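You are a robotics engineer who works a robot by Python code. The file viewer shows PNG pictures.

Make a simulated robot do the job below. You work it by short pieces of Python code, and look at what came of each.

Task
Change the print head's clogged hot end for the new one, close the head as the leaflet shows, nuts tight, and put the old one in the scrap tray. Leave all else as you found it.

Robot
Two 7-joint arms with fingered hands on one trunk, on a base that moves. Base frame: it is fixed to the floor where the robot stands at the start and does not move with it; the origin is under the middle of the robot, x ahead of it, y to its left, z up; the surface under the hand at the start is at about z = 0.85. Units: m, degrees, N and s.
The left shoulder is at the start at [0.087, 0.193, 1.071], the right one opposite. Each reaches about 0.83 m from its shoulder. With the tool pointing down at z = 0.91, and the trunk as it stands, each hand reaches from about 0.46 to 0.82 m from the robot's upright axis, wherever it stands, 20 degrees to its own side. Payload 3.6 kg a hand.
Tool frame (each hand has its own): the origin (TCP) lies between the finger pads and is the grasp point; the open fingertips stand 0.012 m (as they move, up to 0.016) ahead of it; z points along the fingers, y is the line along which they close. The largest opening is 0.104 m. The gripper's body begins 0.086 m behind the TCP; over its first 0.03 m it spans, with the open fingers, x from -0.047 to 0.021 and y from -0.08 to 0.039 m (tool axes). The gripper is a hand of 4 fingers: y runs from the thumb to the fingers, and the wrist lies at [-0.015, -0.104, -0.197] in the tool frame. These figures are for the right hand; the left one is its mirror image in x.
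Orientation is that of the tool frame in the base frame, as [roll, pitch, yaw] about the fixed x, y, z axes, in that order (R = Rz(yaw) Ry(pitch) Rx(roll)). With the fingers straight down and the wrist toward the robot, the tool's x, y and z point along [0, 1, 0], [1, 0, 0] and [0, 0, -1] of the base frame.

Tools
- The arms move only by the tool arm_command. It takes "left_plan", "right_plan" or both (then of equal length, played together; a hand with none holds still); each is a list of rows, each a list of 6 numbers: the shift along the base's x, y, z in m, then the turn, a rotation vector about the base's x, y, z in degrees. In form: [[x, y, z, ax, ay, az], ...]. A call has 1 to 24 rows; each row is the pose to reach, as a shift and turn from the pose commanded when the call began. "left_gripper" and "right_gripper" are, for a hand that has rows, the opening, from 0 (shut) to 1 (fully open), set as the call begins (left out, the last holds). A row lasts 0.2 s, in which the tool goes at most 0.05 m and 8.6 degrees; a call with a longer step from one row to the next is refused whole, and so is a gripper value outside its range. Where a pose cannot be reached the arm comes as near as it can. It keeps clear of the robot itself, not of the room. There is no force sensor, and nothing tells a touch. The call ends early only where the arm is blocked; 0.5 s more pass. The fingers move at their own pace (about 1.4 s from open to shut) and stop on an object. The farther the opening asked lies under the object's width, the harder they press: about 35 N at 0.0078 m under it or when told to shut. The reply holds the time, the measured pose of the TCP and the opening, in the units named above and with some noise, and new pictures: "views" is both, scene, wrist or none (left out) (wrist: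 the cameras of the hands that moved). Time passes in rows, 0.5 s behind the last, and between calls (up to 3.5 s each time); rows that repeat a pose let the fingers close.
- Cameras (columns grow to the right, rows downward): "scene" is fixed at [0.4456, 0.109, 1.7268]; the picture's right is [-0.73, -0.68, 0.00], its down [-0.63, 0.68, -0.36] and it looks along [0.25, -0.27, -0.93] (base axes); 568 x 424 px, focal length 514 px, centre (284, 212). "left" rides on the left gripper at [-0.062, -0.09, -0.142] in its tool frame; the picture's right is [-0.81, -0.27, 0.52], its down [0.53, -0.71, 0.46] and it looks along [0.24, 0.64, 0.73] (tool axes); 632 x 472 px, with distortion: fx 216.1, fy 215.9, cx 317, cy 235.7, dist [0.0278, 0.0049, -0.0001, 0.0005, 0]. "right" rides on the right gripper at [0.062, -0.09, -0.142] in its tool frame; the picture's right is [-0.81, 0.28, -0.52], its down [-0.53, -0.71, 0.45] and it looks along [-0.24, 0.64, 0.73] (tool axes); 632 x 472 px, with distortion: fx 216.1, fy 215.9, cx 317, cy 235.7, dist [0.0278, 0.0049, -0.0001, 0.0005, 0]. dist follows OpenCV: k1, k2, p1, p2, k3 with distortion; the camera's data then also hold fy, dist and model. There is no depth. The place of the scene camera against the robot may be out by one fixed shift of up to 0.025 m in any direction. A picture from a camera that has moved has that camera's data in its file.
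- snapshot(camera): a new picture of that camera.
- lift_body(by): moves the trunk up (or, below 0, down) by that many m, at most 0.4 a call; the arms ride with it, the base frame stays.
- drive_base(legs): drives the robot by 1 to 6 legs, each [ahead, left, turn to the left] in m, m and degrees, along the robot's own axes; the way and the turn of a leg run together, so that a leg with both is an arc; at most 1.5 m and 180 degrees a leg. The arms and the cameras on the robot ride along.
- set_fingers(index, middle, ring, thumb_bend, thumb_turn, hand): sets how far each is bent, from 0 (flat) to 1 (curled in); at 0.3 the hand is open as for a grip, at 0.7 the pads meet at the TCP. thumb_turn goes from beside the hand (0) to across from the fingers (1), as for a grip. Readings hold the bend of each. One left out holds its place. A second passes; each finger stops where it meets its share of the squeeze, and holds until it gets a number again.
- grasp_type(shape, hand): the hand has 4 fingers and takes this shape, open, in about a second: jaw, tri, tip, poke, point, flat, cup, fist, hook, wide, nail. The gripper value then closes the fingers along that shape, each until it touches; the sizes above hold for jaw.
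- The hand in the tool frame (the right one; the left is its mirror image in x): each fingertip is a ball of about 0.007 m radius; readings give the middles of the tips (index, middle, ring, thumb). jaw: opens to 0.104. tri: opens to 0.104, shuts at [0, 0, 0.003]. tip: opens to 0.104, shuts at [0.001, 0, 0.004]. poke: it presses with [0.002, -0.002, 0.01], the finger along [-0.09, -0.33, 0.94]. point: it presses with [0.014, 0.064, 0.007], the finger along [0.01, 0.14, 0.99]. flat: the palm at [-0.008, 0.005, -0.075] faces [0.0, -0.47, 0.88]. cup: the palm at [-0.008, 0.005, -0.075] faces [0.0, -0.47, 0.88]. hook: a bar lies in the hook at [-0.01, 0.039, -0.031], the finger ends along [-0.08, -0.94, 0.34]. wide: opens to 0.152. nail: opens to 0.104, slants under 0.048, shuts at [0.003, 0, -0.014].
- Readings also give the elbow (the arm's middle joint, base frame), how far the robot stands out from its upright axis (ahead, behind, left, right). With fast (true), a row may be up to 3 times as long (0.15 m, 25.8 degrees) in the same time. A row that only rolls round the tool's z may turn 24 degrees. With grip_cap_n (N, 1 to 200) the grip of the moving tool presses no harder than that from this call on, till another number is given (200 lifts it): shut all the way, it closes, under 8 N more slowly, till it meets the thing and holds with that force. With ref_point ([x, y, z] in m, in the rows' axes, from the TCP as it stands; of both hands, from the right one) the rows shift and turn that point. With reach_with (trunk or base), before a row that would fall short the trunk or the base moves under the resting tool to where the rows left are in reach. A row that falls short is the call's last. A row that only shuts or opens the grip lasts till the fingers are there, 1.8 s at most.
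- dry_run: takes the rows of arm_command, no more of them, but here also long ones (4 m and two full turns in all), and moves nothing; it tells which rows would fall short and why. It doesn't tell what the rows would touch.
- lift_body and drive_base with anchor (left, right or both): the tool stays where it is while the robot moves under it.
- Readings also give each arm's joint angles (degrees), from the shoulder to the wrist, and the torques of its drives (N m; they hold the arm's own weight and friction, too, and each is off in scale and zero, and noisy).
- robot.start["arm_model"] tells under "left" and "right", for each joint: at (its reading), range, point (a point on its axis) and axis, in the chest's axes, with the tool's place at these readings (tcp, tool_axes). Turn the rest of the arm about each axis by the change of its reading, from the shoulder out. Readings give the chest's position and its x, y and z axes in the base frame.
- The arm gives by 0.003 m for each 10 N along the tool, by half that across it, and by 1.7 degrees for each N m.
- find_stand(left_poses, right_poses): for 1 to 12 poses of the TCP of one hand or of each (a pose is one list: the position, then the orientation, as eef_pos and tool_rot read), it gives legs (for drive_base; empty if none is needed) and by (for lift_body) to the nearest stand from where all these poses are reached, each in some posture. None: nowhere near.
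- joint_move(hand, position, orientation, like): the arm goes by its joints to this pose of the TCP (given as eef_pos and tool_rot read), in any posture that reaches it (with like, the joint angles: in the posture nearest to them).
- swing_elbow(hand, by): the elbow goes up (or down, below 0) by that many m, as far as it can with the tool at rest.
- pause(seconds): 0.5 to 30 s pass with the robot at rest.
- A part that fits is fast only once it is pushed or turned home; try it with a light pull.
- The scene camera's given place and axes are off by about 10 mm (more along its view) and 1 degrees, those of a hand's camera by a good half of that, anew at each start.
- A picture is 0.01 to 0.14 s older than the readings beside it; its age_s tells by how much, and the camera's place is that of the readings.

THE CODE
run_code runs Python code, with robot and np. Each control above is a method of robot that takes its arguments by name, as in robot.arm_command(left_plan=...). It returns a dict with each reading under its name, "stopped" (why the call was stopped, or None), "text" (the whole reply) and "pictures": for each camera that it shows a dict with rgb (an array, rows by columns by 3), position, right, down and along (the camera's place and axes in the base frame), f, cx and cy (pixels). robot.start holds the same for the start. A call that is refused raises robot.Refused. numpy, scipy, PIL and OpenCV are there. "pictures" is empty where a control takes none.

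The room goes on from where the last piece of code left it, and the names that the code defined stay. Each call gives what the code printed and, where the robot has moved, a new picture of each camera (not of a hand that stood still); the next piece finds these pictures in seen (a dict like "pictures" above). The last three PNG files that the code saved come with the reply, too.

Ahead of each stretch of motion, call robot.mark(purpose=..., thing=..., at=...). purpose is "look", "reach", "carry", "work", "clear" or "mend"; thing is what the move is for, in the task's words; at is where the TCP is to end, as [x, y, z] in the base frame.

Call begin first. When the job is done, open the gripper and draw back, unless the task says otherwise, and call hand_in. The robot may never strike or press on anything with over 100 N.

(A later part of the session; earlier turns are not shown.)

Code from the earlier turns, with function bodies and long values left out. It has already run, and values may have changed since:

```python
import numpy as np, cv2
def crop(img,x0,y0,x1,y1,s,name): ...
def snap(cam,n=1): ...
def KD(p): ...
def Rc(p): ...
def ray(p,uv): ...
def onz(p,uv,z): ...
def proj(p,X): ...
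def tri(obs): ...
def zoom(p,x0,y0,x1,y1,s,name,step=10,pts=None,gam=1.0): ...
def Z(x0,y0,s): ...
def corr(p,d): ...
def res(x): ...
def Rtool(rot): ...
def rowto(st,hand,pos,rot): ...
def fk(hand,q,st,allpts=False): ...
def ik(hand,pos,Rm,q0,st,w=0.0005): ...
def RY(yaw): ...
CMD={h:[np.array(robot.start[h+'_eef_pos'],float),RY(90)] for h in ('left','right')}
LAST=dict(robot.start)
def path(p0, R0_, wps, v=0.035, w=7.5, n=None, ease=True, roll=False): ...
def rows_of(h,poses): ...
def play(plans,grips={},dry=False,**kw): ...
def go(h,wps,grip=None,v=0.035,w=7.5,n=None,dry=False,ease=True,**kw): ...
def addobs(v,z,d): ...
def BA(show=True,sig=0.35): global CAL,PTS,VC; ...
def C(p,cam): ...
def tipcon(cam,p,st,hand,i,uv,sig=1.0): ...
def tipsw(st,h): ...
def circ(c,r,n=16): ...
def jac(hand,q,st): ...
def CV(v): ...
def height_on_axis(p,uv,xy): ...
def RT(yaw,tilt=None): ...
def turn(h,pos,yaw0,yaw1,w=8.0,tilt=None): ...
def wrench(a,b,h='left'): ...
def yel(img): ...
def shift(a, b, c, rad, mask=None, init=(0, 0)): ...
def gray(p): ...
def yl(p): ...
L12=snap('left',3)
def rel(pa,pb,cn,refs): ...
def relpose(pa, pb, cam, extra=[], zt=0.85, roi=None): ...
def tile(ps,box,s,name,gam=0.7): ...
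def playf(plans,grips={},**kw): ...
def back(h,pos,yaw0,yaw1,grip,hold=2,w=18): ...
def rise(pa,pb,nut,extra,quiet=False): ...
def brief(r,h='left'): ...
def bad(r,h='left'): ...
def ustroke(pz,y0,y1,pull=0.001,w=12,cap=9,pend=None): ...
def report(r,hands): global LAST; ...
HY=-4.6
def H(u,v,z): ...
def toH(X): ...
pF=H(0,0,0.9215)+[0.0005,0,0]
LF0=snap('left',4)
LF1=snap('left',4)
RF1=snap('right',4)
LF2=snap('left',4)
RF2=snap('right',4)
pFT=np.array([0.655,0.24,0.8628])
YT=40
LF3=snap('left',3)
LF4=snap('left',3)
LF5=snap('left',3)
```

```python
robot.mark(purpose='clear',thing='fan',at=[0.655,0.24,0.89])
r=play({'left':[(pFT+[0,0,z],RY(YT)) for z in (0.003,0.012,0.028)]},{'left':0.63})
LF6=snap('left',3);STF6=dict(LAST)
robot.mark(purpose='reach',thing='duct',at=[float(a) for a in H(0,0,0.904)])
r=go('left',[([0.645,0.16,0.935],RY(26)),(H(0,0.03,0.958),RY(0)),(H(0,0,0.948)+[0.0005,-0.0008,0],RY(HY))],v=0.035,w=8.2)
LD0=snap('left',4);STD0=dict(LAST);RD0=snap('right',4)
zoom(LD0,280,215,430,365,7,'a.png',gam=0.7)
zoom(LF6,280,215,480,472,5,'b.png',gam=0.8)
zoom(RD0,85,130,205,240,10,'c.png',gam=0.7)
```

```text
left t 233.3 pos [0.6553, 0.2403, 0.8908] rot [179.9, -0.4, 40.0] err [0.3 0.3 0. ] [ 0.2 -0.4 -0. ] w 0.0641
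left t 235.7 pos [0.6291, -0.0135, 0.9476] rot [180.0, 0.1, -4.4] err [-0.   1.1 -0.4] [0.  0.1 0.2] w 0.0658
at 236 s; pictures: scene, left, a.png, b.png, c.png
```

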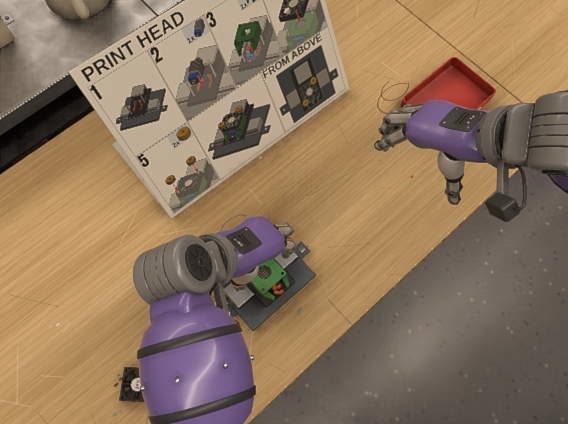

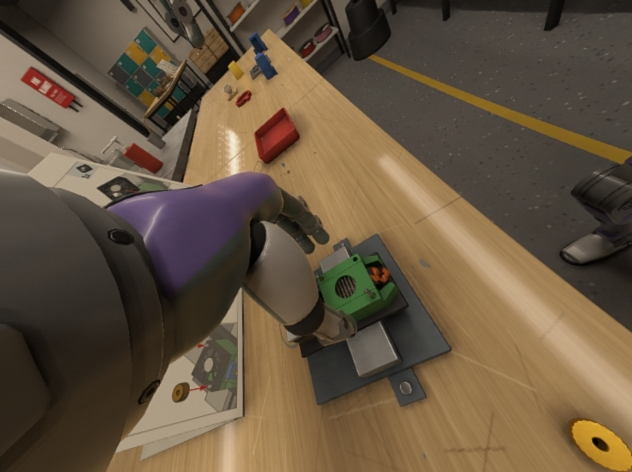

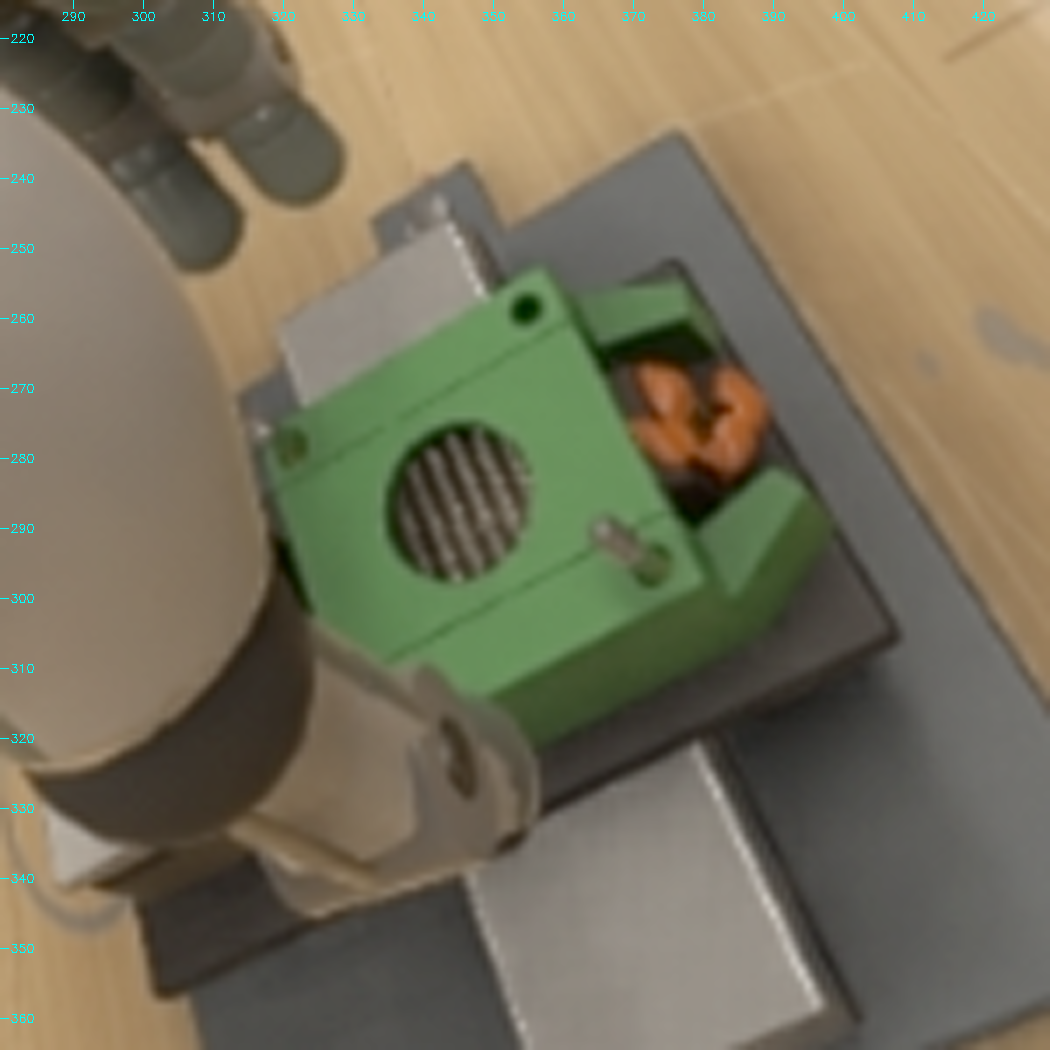

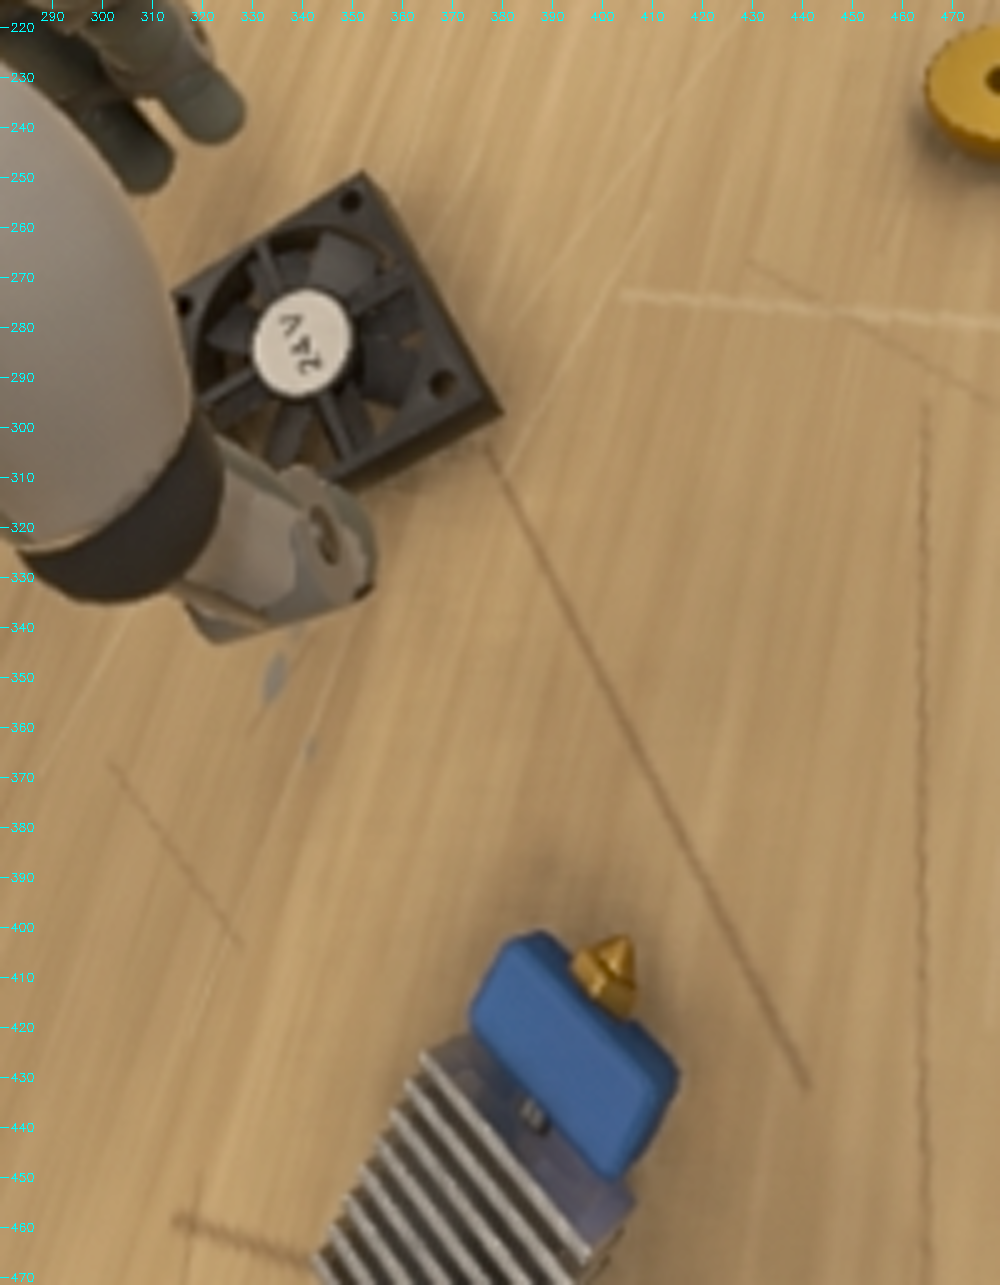

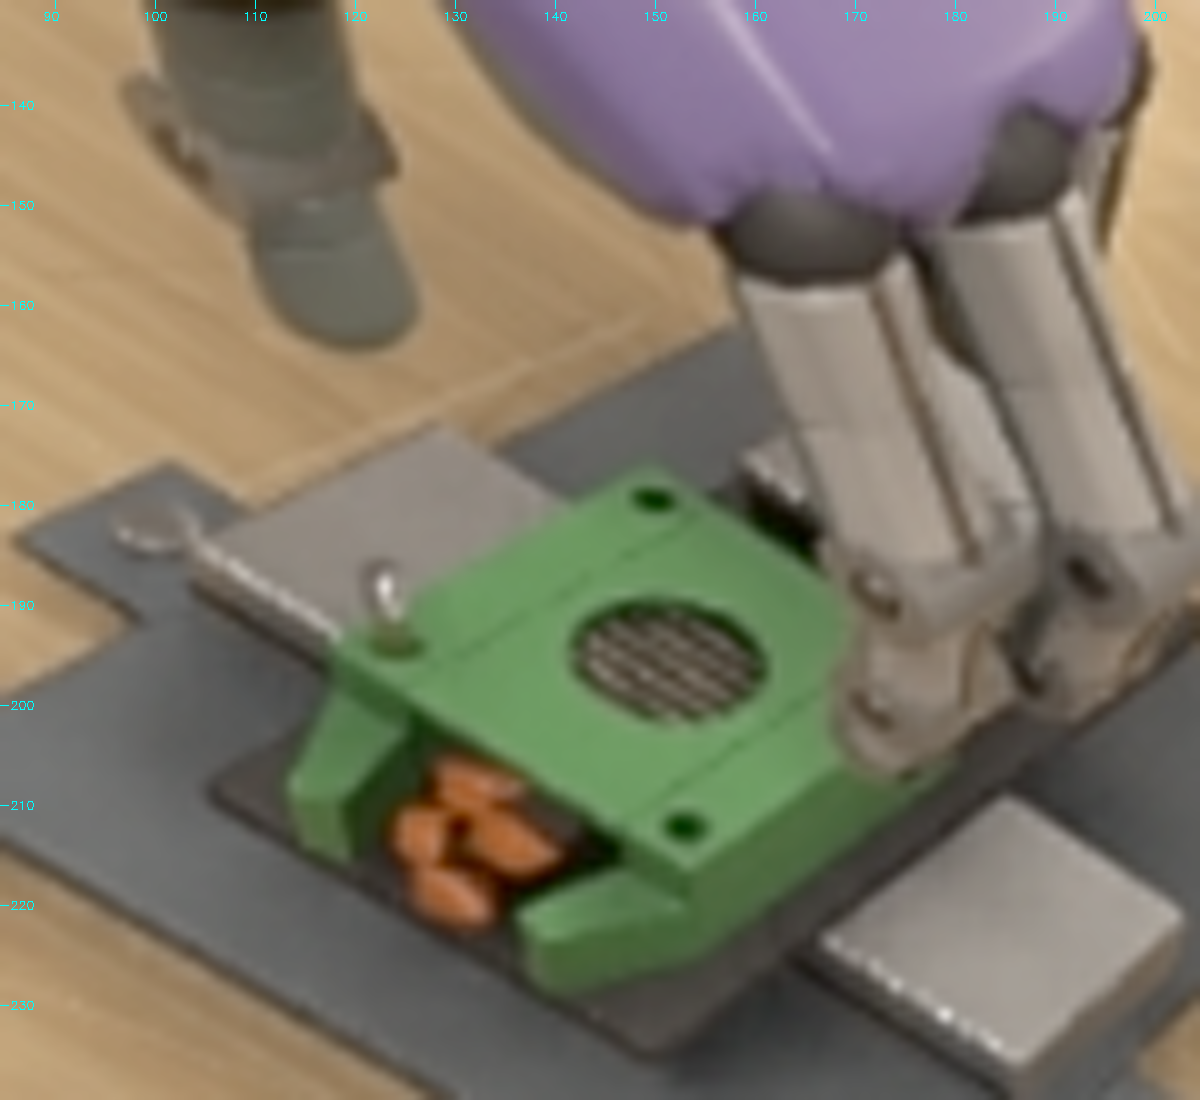

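```python
pD=H(0,0,0.9055)+[0.0003,-0.0010,0]
r=go('left',[(pD,RY(HY))],v=0.016)
LD1=snap('left',3);STD1=dict(LAST)
r=play({'left':[tuple(CMD['left'])]*5},{'left':0.40},grip_cap_n=8)
LD2=snap('left',4);STD2=dict(LAST);RD2=snap('right',4)
robot.mark(purpose='work',thing='duct',at=[float(a) for a in pD+[0,0,0.052]])
r=play({'left':[(pD+[0,0,z],RY(HY)) for z in (0.002,0.006,0.011,0.017,0.022)]})
LD3=snap('left',4);STD3=dict(LAST);RD3=snap('right',4)
print(STD2['left_fingertips'],STD3['left_fingertips'],STD2['left_joint torques'],STD3['left_joint torques'])
tile([LD1,LD2,LD3],(295,215,395,335),5,'a.png')
tile([RD2,RD3],(85,130,205,240),6,'b.png')
```

```text
left t 236.8 pos [0.6291, -0.015, 0.9045] rot [180.0, 0.1, -4.4] err [ 0.2 -0.2 -1. ] [0.  0.1 0.2] w 0.0658
left t 238.7 pos [0.6292, -0.015, 0.9046] rot [180.0, 0.1, -4.4] err [ 0.3 -0.2 -0.9] [0.  0.1 0.2] w 0.0446
left t 240.1 pos [0.6284, -0.0151, 0.926] rot [180.0, 0.1, -4.4] err [-0.5 -0.3 -1.5] [0.  0.1 0.2] w 0.0446
[[-0.0089, 0.0306, 0.0039], [0.0079, 0.0293, 0.0038], [0.0258, -0.0051, -0.0646], [-0.0003, -0.0299, 0.0031]] [[-0.0089, 0.0306, 0.0039], [0.0079, 0.0293, 0.0038], [0.0259, -0.0042, -0.066], [-0.0003, -0.0299, 0.0031]] [18.32, -0.4, 4.64, -2.14, 0.53, 0.26, 0.2] [19.07, -0.8, 5.02, -2.6, 0.53, 0.17, 0.14]
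at 240 s; pictures: scene, left, a.png, b.png
```

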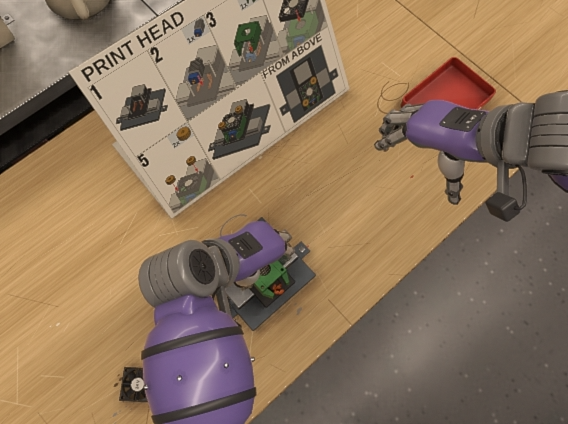

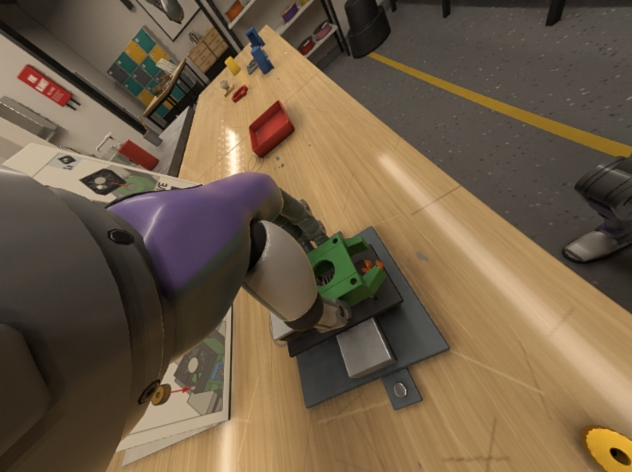

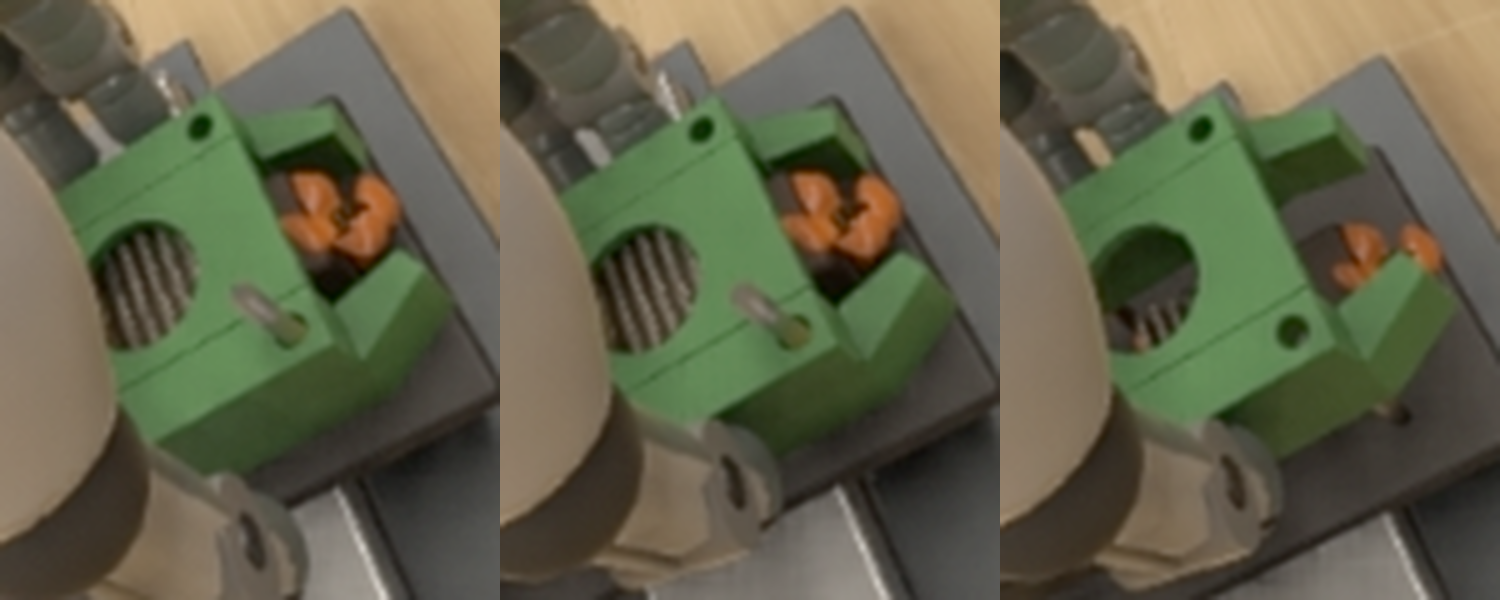

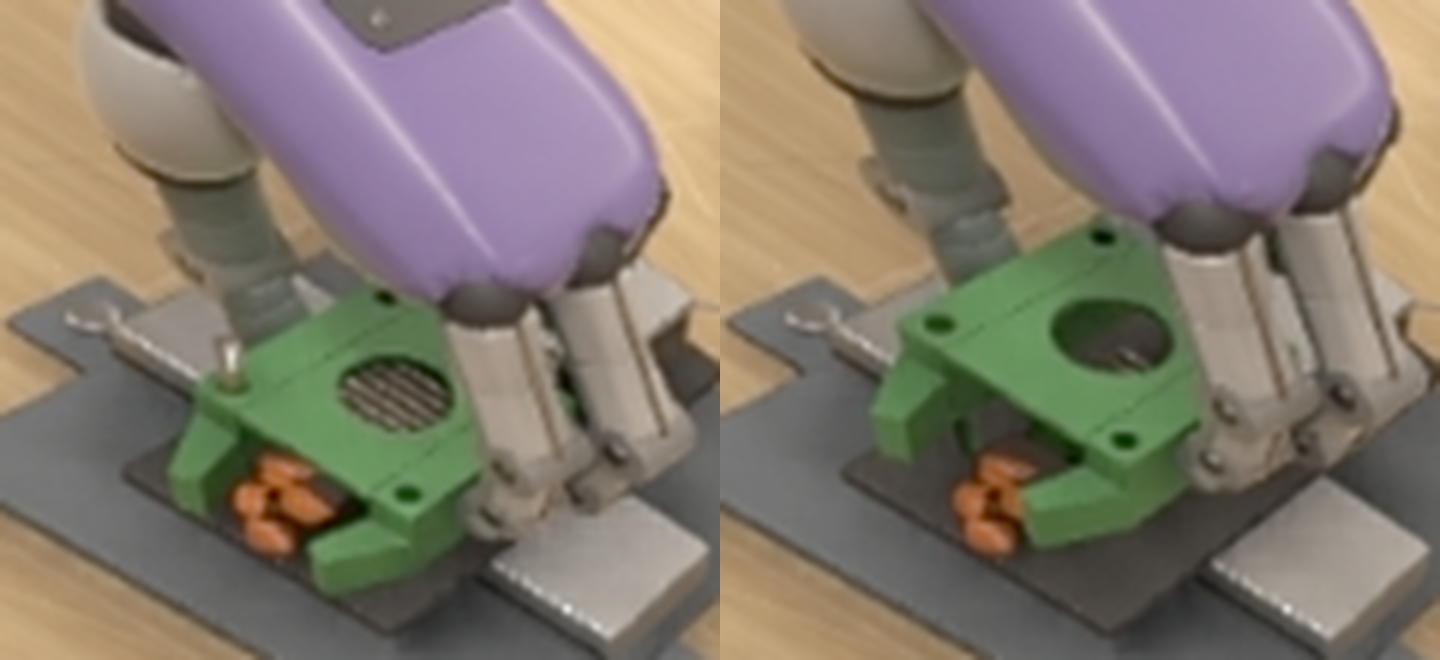

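```python
r=play({'left':[(pD+[0,0,z],RY(HY)) for z in (0.028,0.035,0.042,0.048,0.052)]})
LD4=snap('left',4);STD4=dict(LAST);RD4=snap('right',4)
tile([LD2,LD4],(295,215,405,335),6,'a.png')
zoom(RD4,75,110,205,240,9,'b.png',gam=0.7)
```

```text
left t 241.4 pos [0.6283, -0.0139, 0.9558] rot [180.0, 0.1, -4.4] err [-0.6  0.9 -1.7] [0.  0.1 0.2] w 0.0446
at 241 s; pictures: scene, left, a.png, b.png
```

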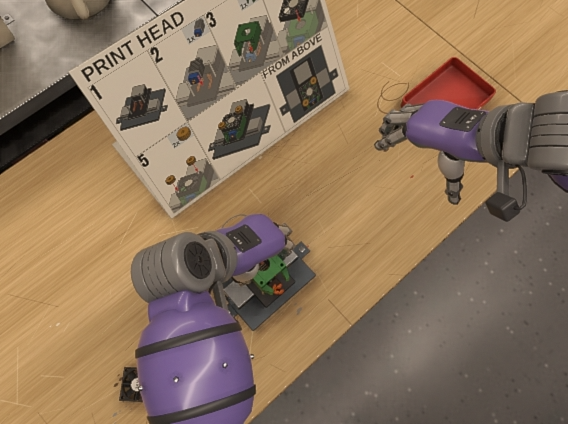

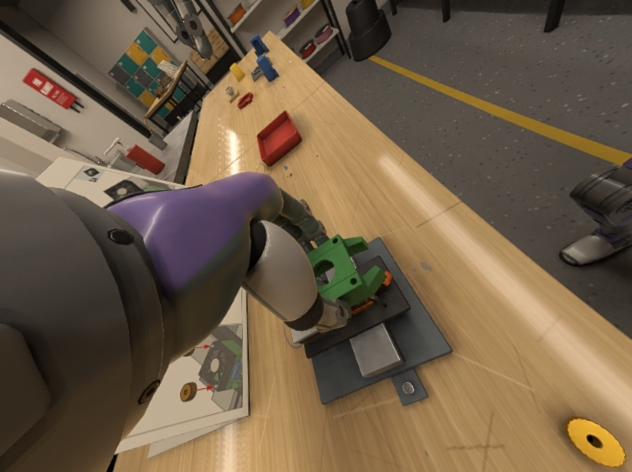

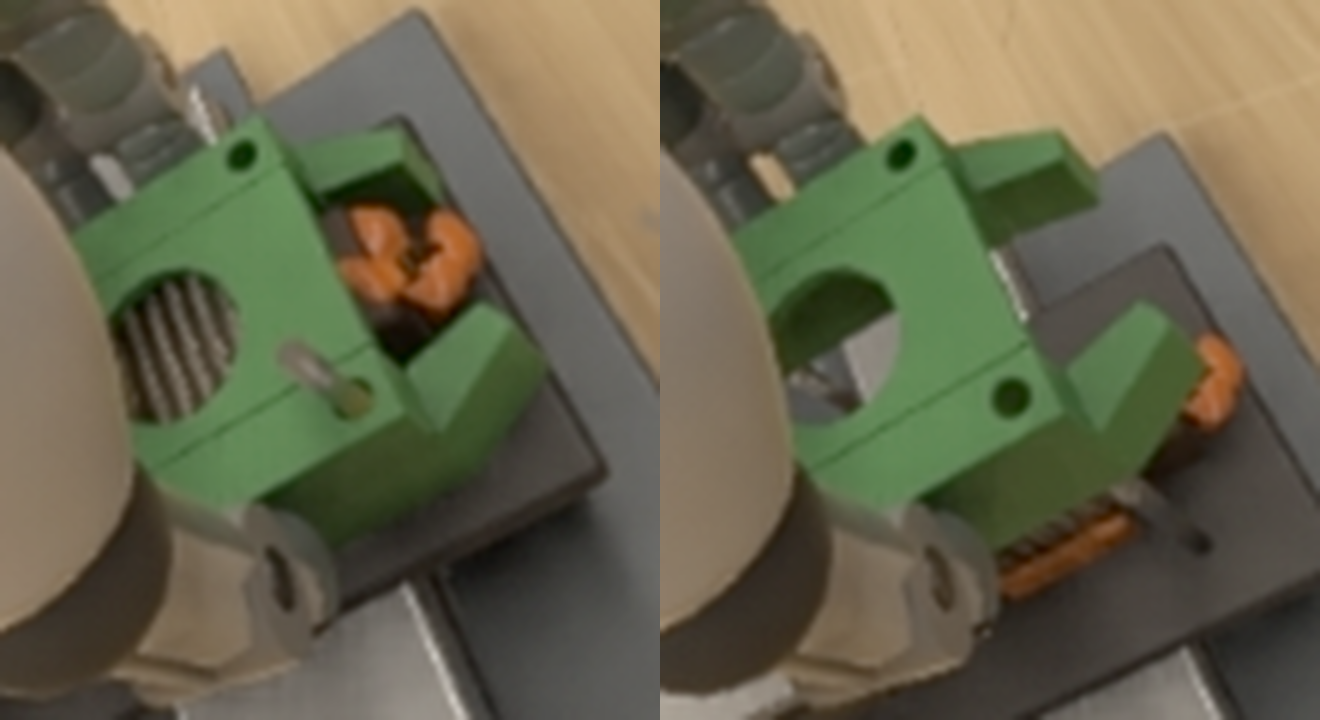

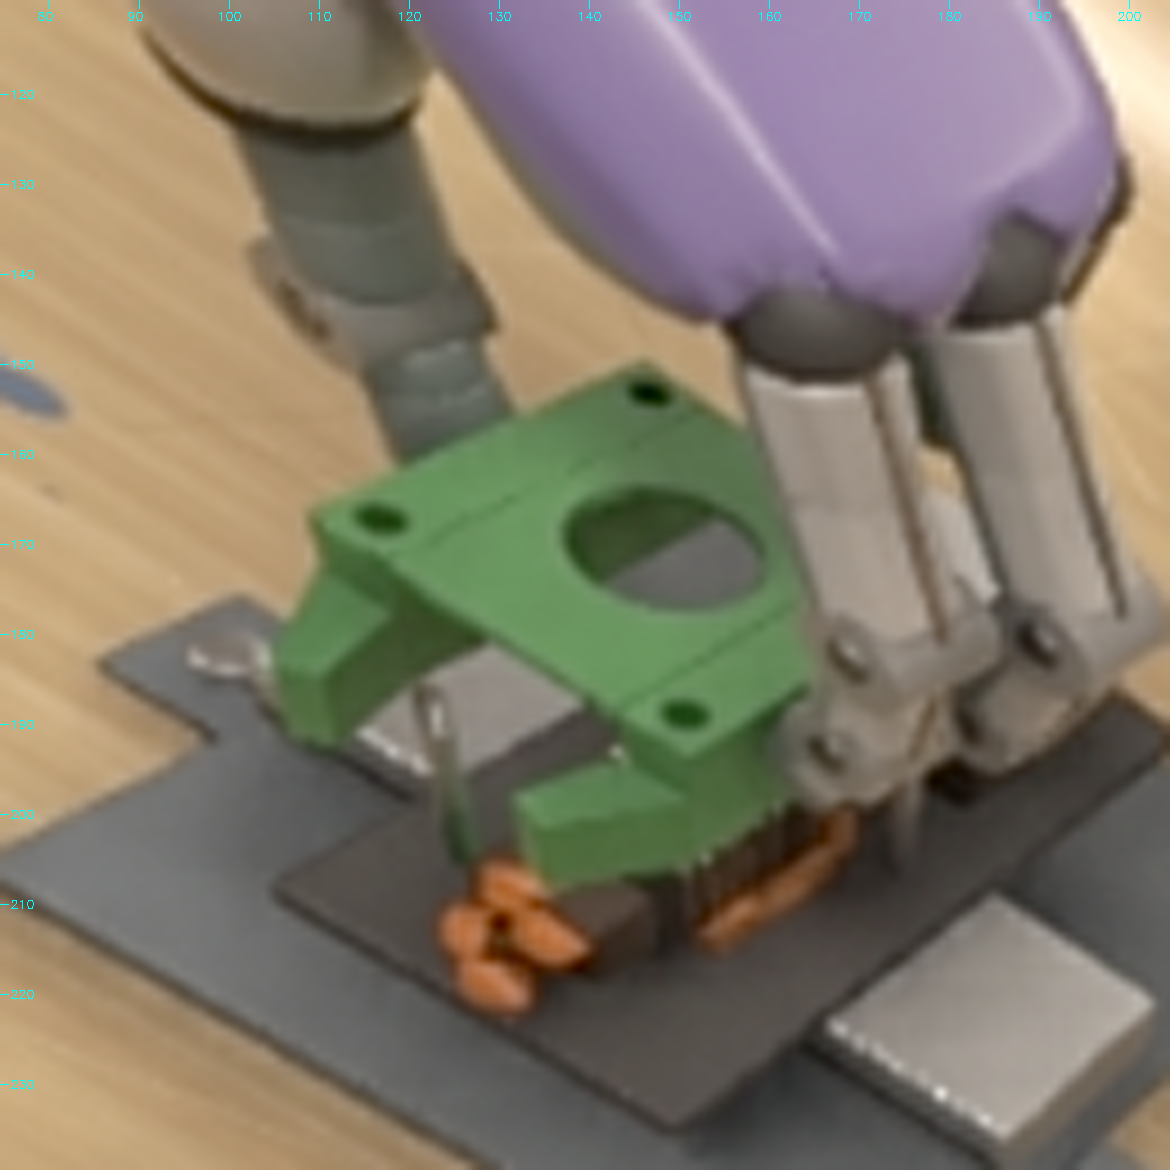

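```python
pDT=np.array([0.648,0.142,0.8720])
robot.mark(purpose='carry',thing='duct',at=[float(a) for a in pDT])
r=go('left',[(pD+[0,0.004,0.057],RY(-3)),([0.640,0.085,0.955],RY(22))],v=0.035,w=8.2)
LO1=snap('left',4);STO1=dict(LAST)
r=go('left',[([0.647,0.136,0.92],RY(38)),(pDT+[0,0,0.012],RY(YT)),(pDT,RY(YT))],v=0.018,w=8.2)
LD5=snap('left',3);STD5=dict(LAST)
r=play({'left':[tuple(CMD['left'])]*3},{'left':0.63})
LD6=snap('left',4);STD6=dict(LAST);RO1=snap('right',4);SO1=snap('scene',4)
tile([LD4,LD5,LD6],(295,215,395,335),5,'a.png')
zoom(RO1,85,150,215,250,10,'b.png',gam=0.7)
zoom(SO1,205,220,315,320,11,'c.png',gam=0.7)
```

```text
left t 242.9 pos [0.6397, 0.0855, 0.9541] rot [-179.8, 0.1, 22.0] err [-0.3  0.5 -0.9] [ 0.1  0.2 -0. ] w 0.0446
left t 244.8 pos [0.6489, 0.1423, 0.8705] rot [-180.0, 0.1, 40.1] err [ 0.9  0.3 -1.5] [-0.1  0.1  0.1] w 0.0446
left t 246.4 pos [0.649, 0.1423, 0.8709] rot [179.9, 0.1, 40.1] err [ 1.   0.3 -1.1] [-0.1  0.   0.1] w 0.0653
at 246 s; pictures: scene, left, a.png, b.png, c.png
```

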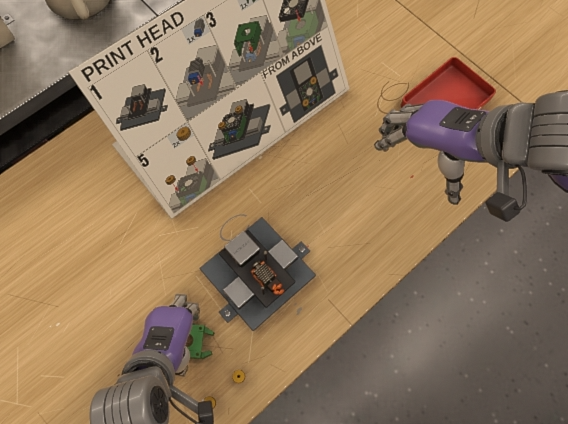

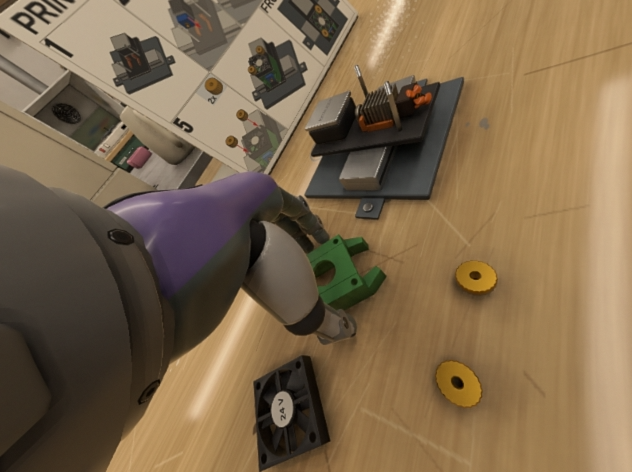

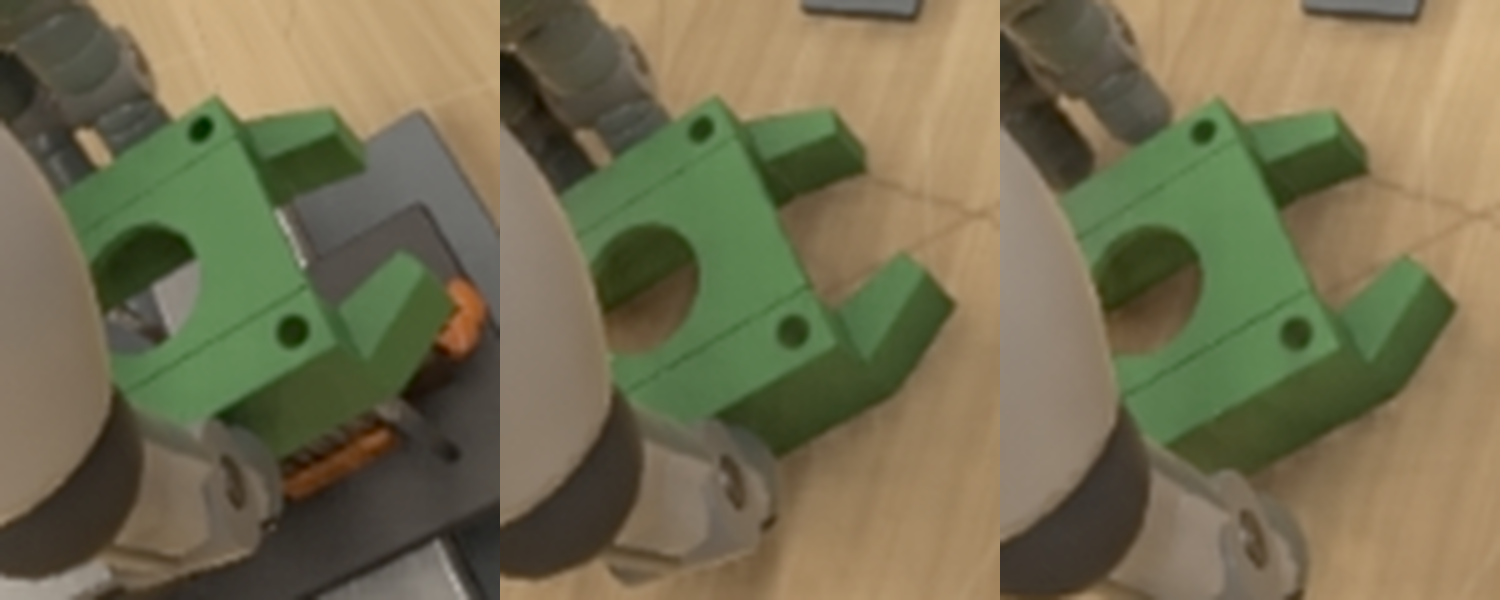

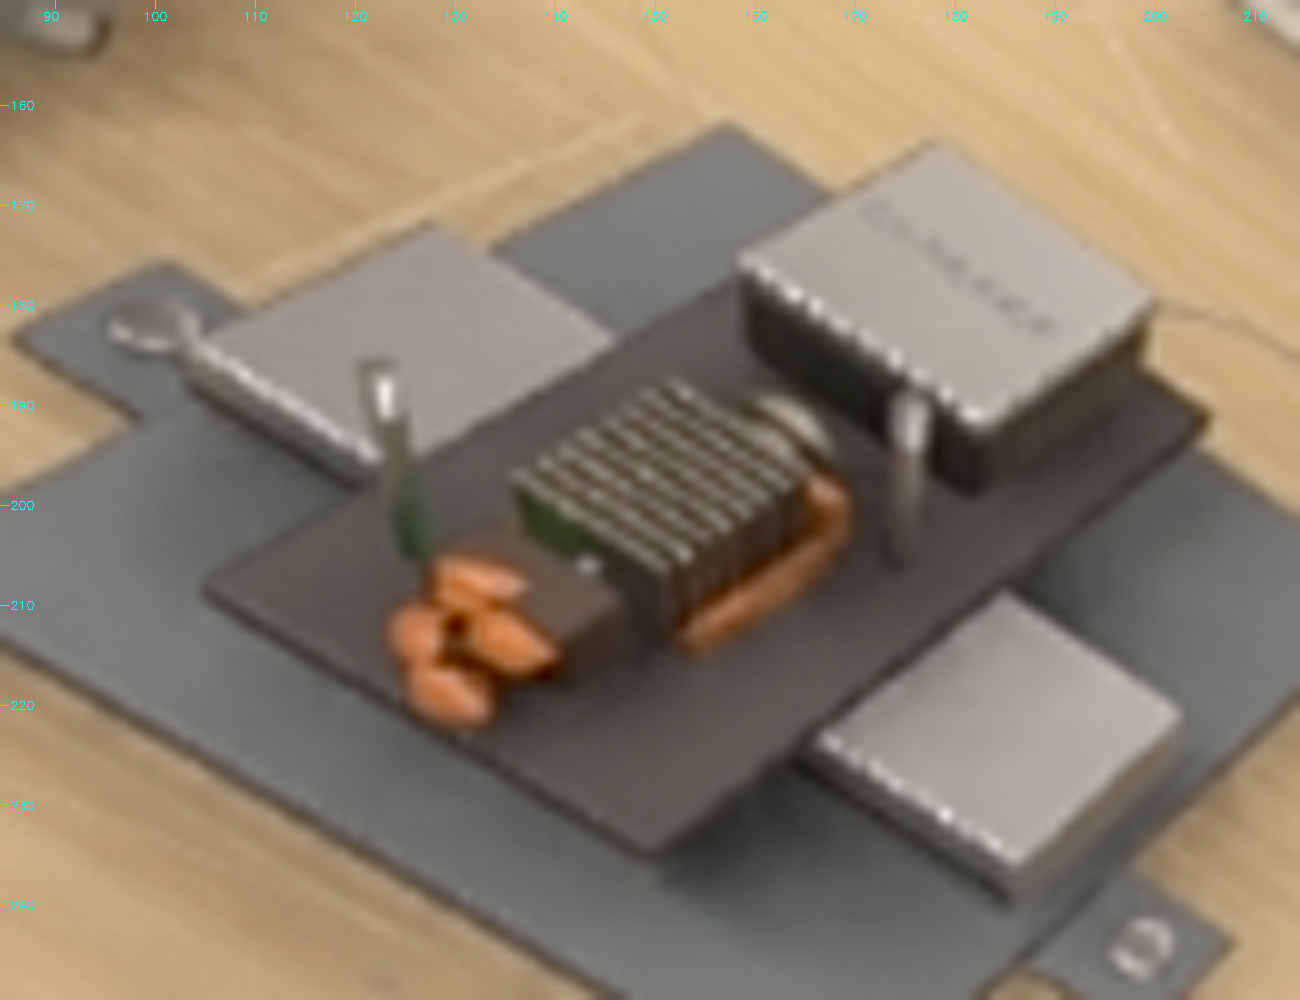

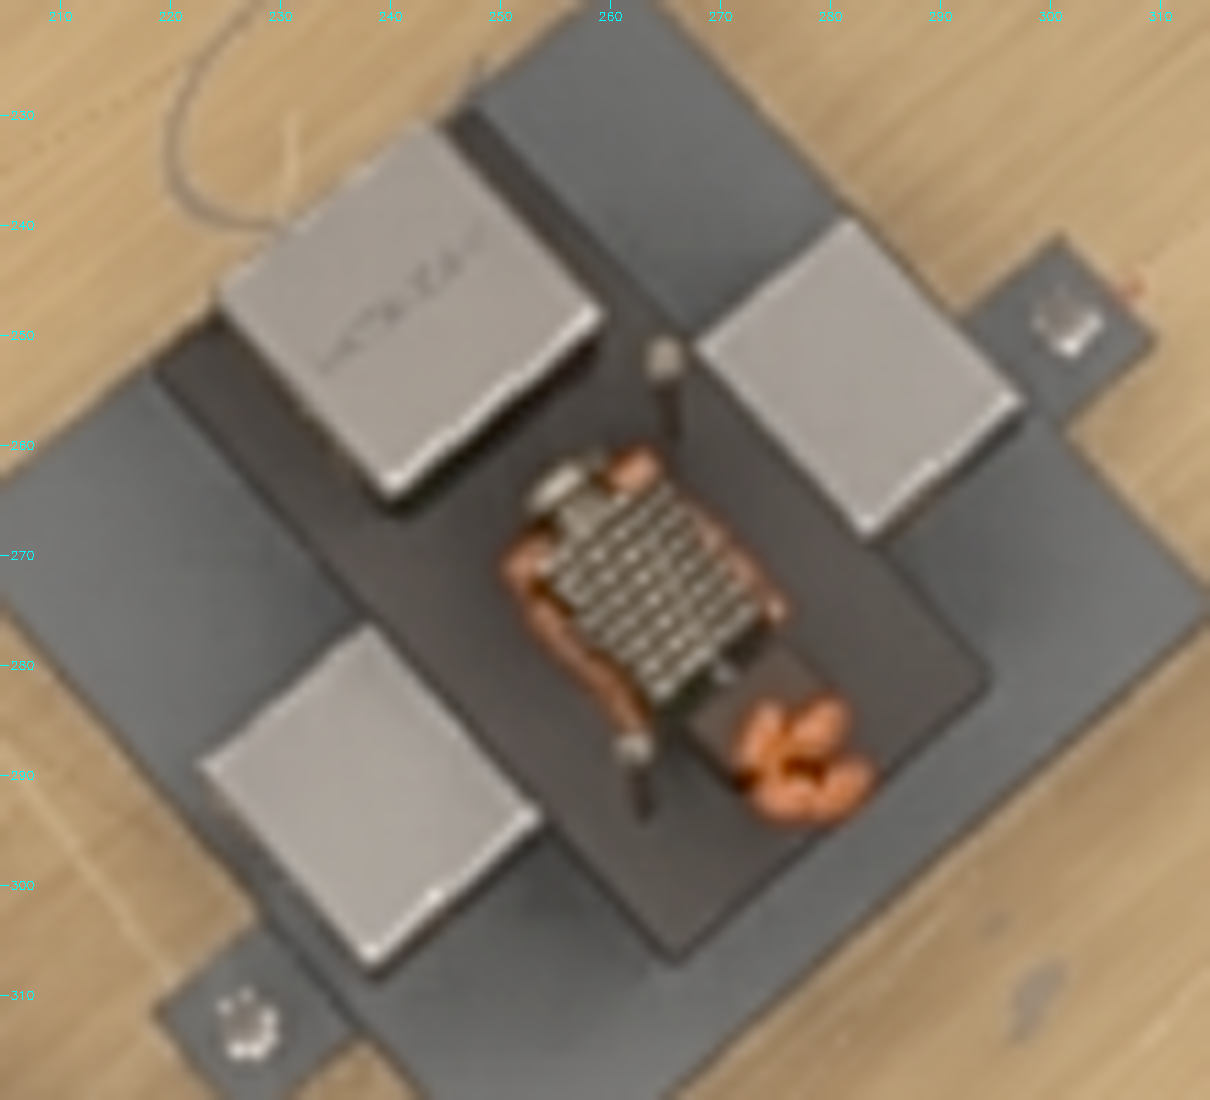

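```python
print(proj(C(LO1,'left'),[H(0,0,0.9)]))
c=proj(C(LO1,'left'),[H(-0.005,0,0.9)])[0]
zoom(LO1,c[0]-55,c[1]-55,c[0]+60,c[1]+50,10,'a.png',gam=0.65);print(int(c[0]-55),int(c[1]-55))
zoom(LD6,335,55,450,150,11,'b.png',gam=0.65)
zoom(L12,255,0,345,80,13,'c.png',gam=0.8)
```

```text
[[358.04237133 208.61318475]]
307 152
at 246 s; pictures: a.png, b.png, c.png
```

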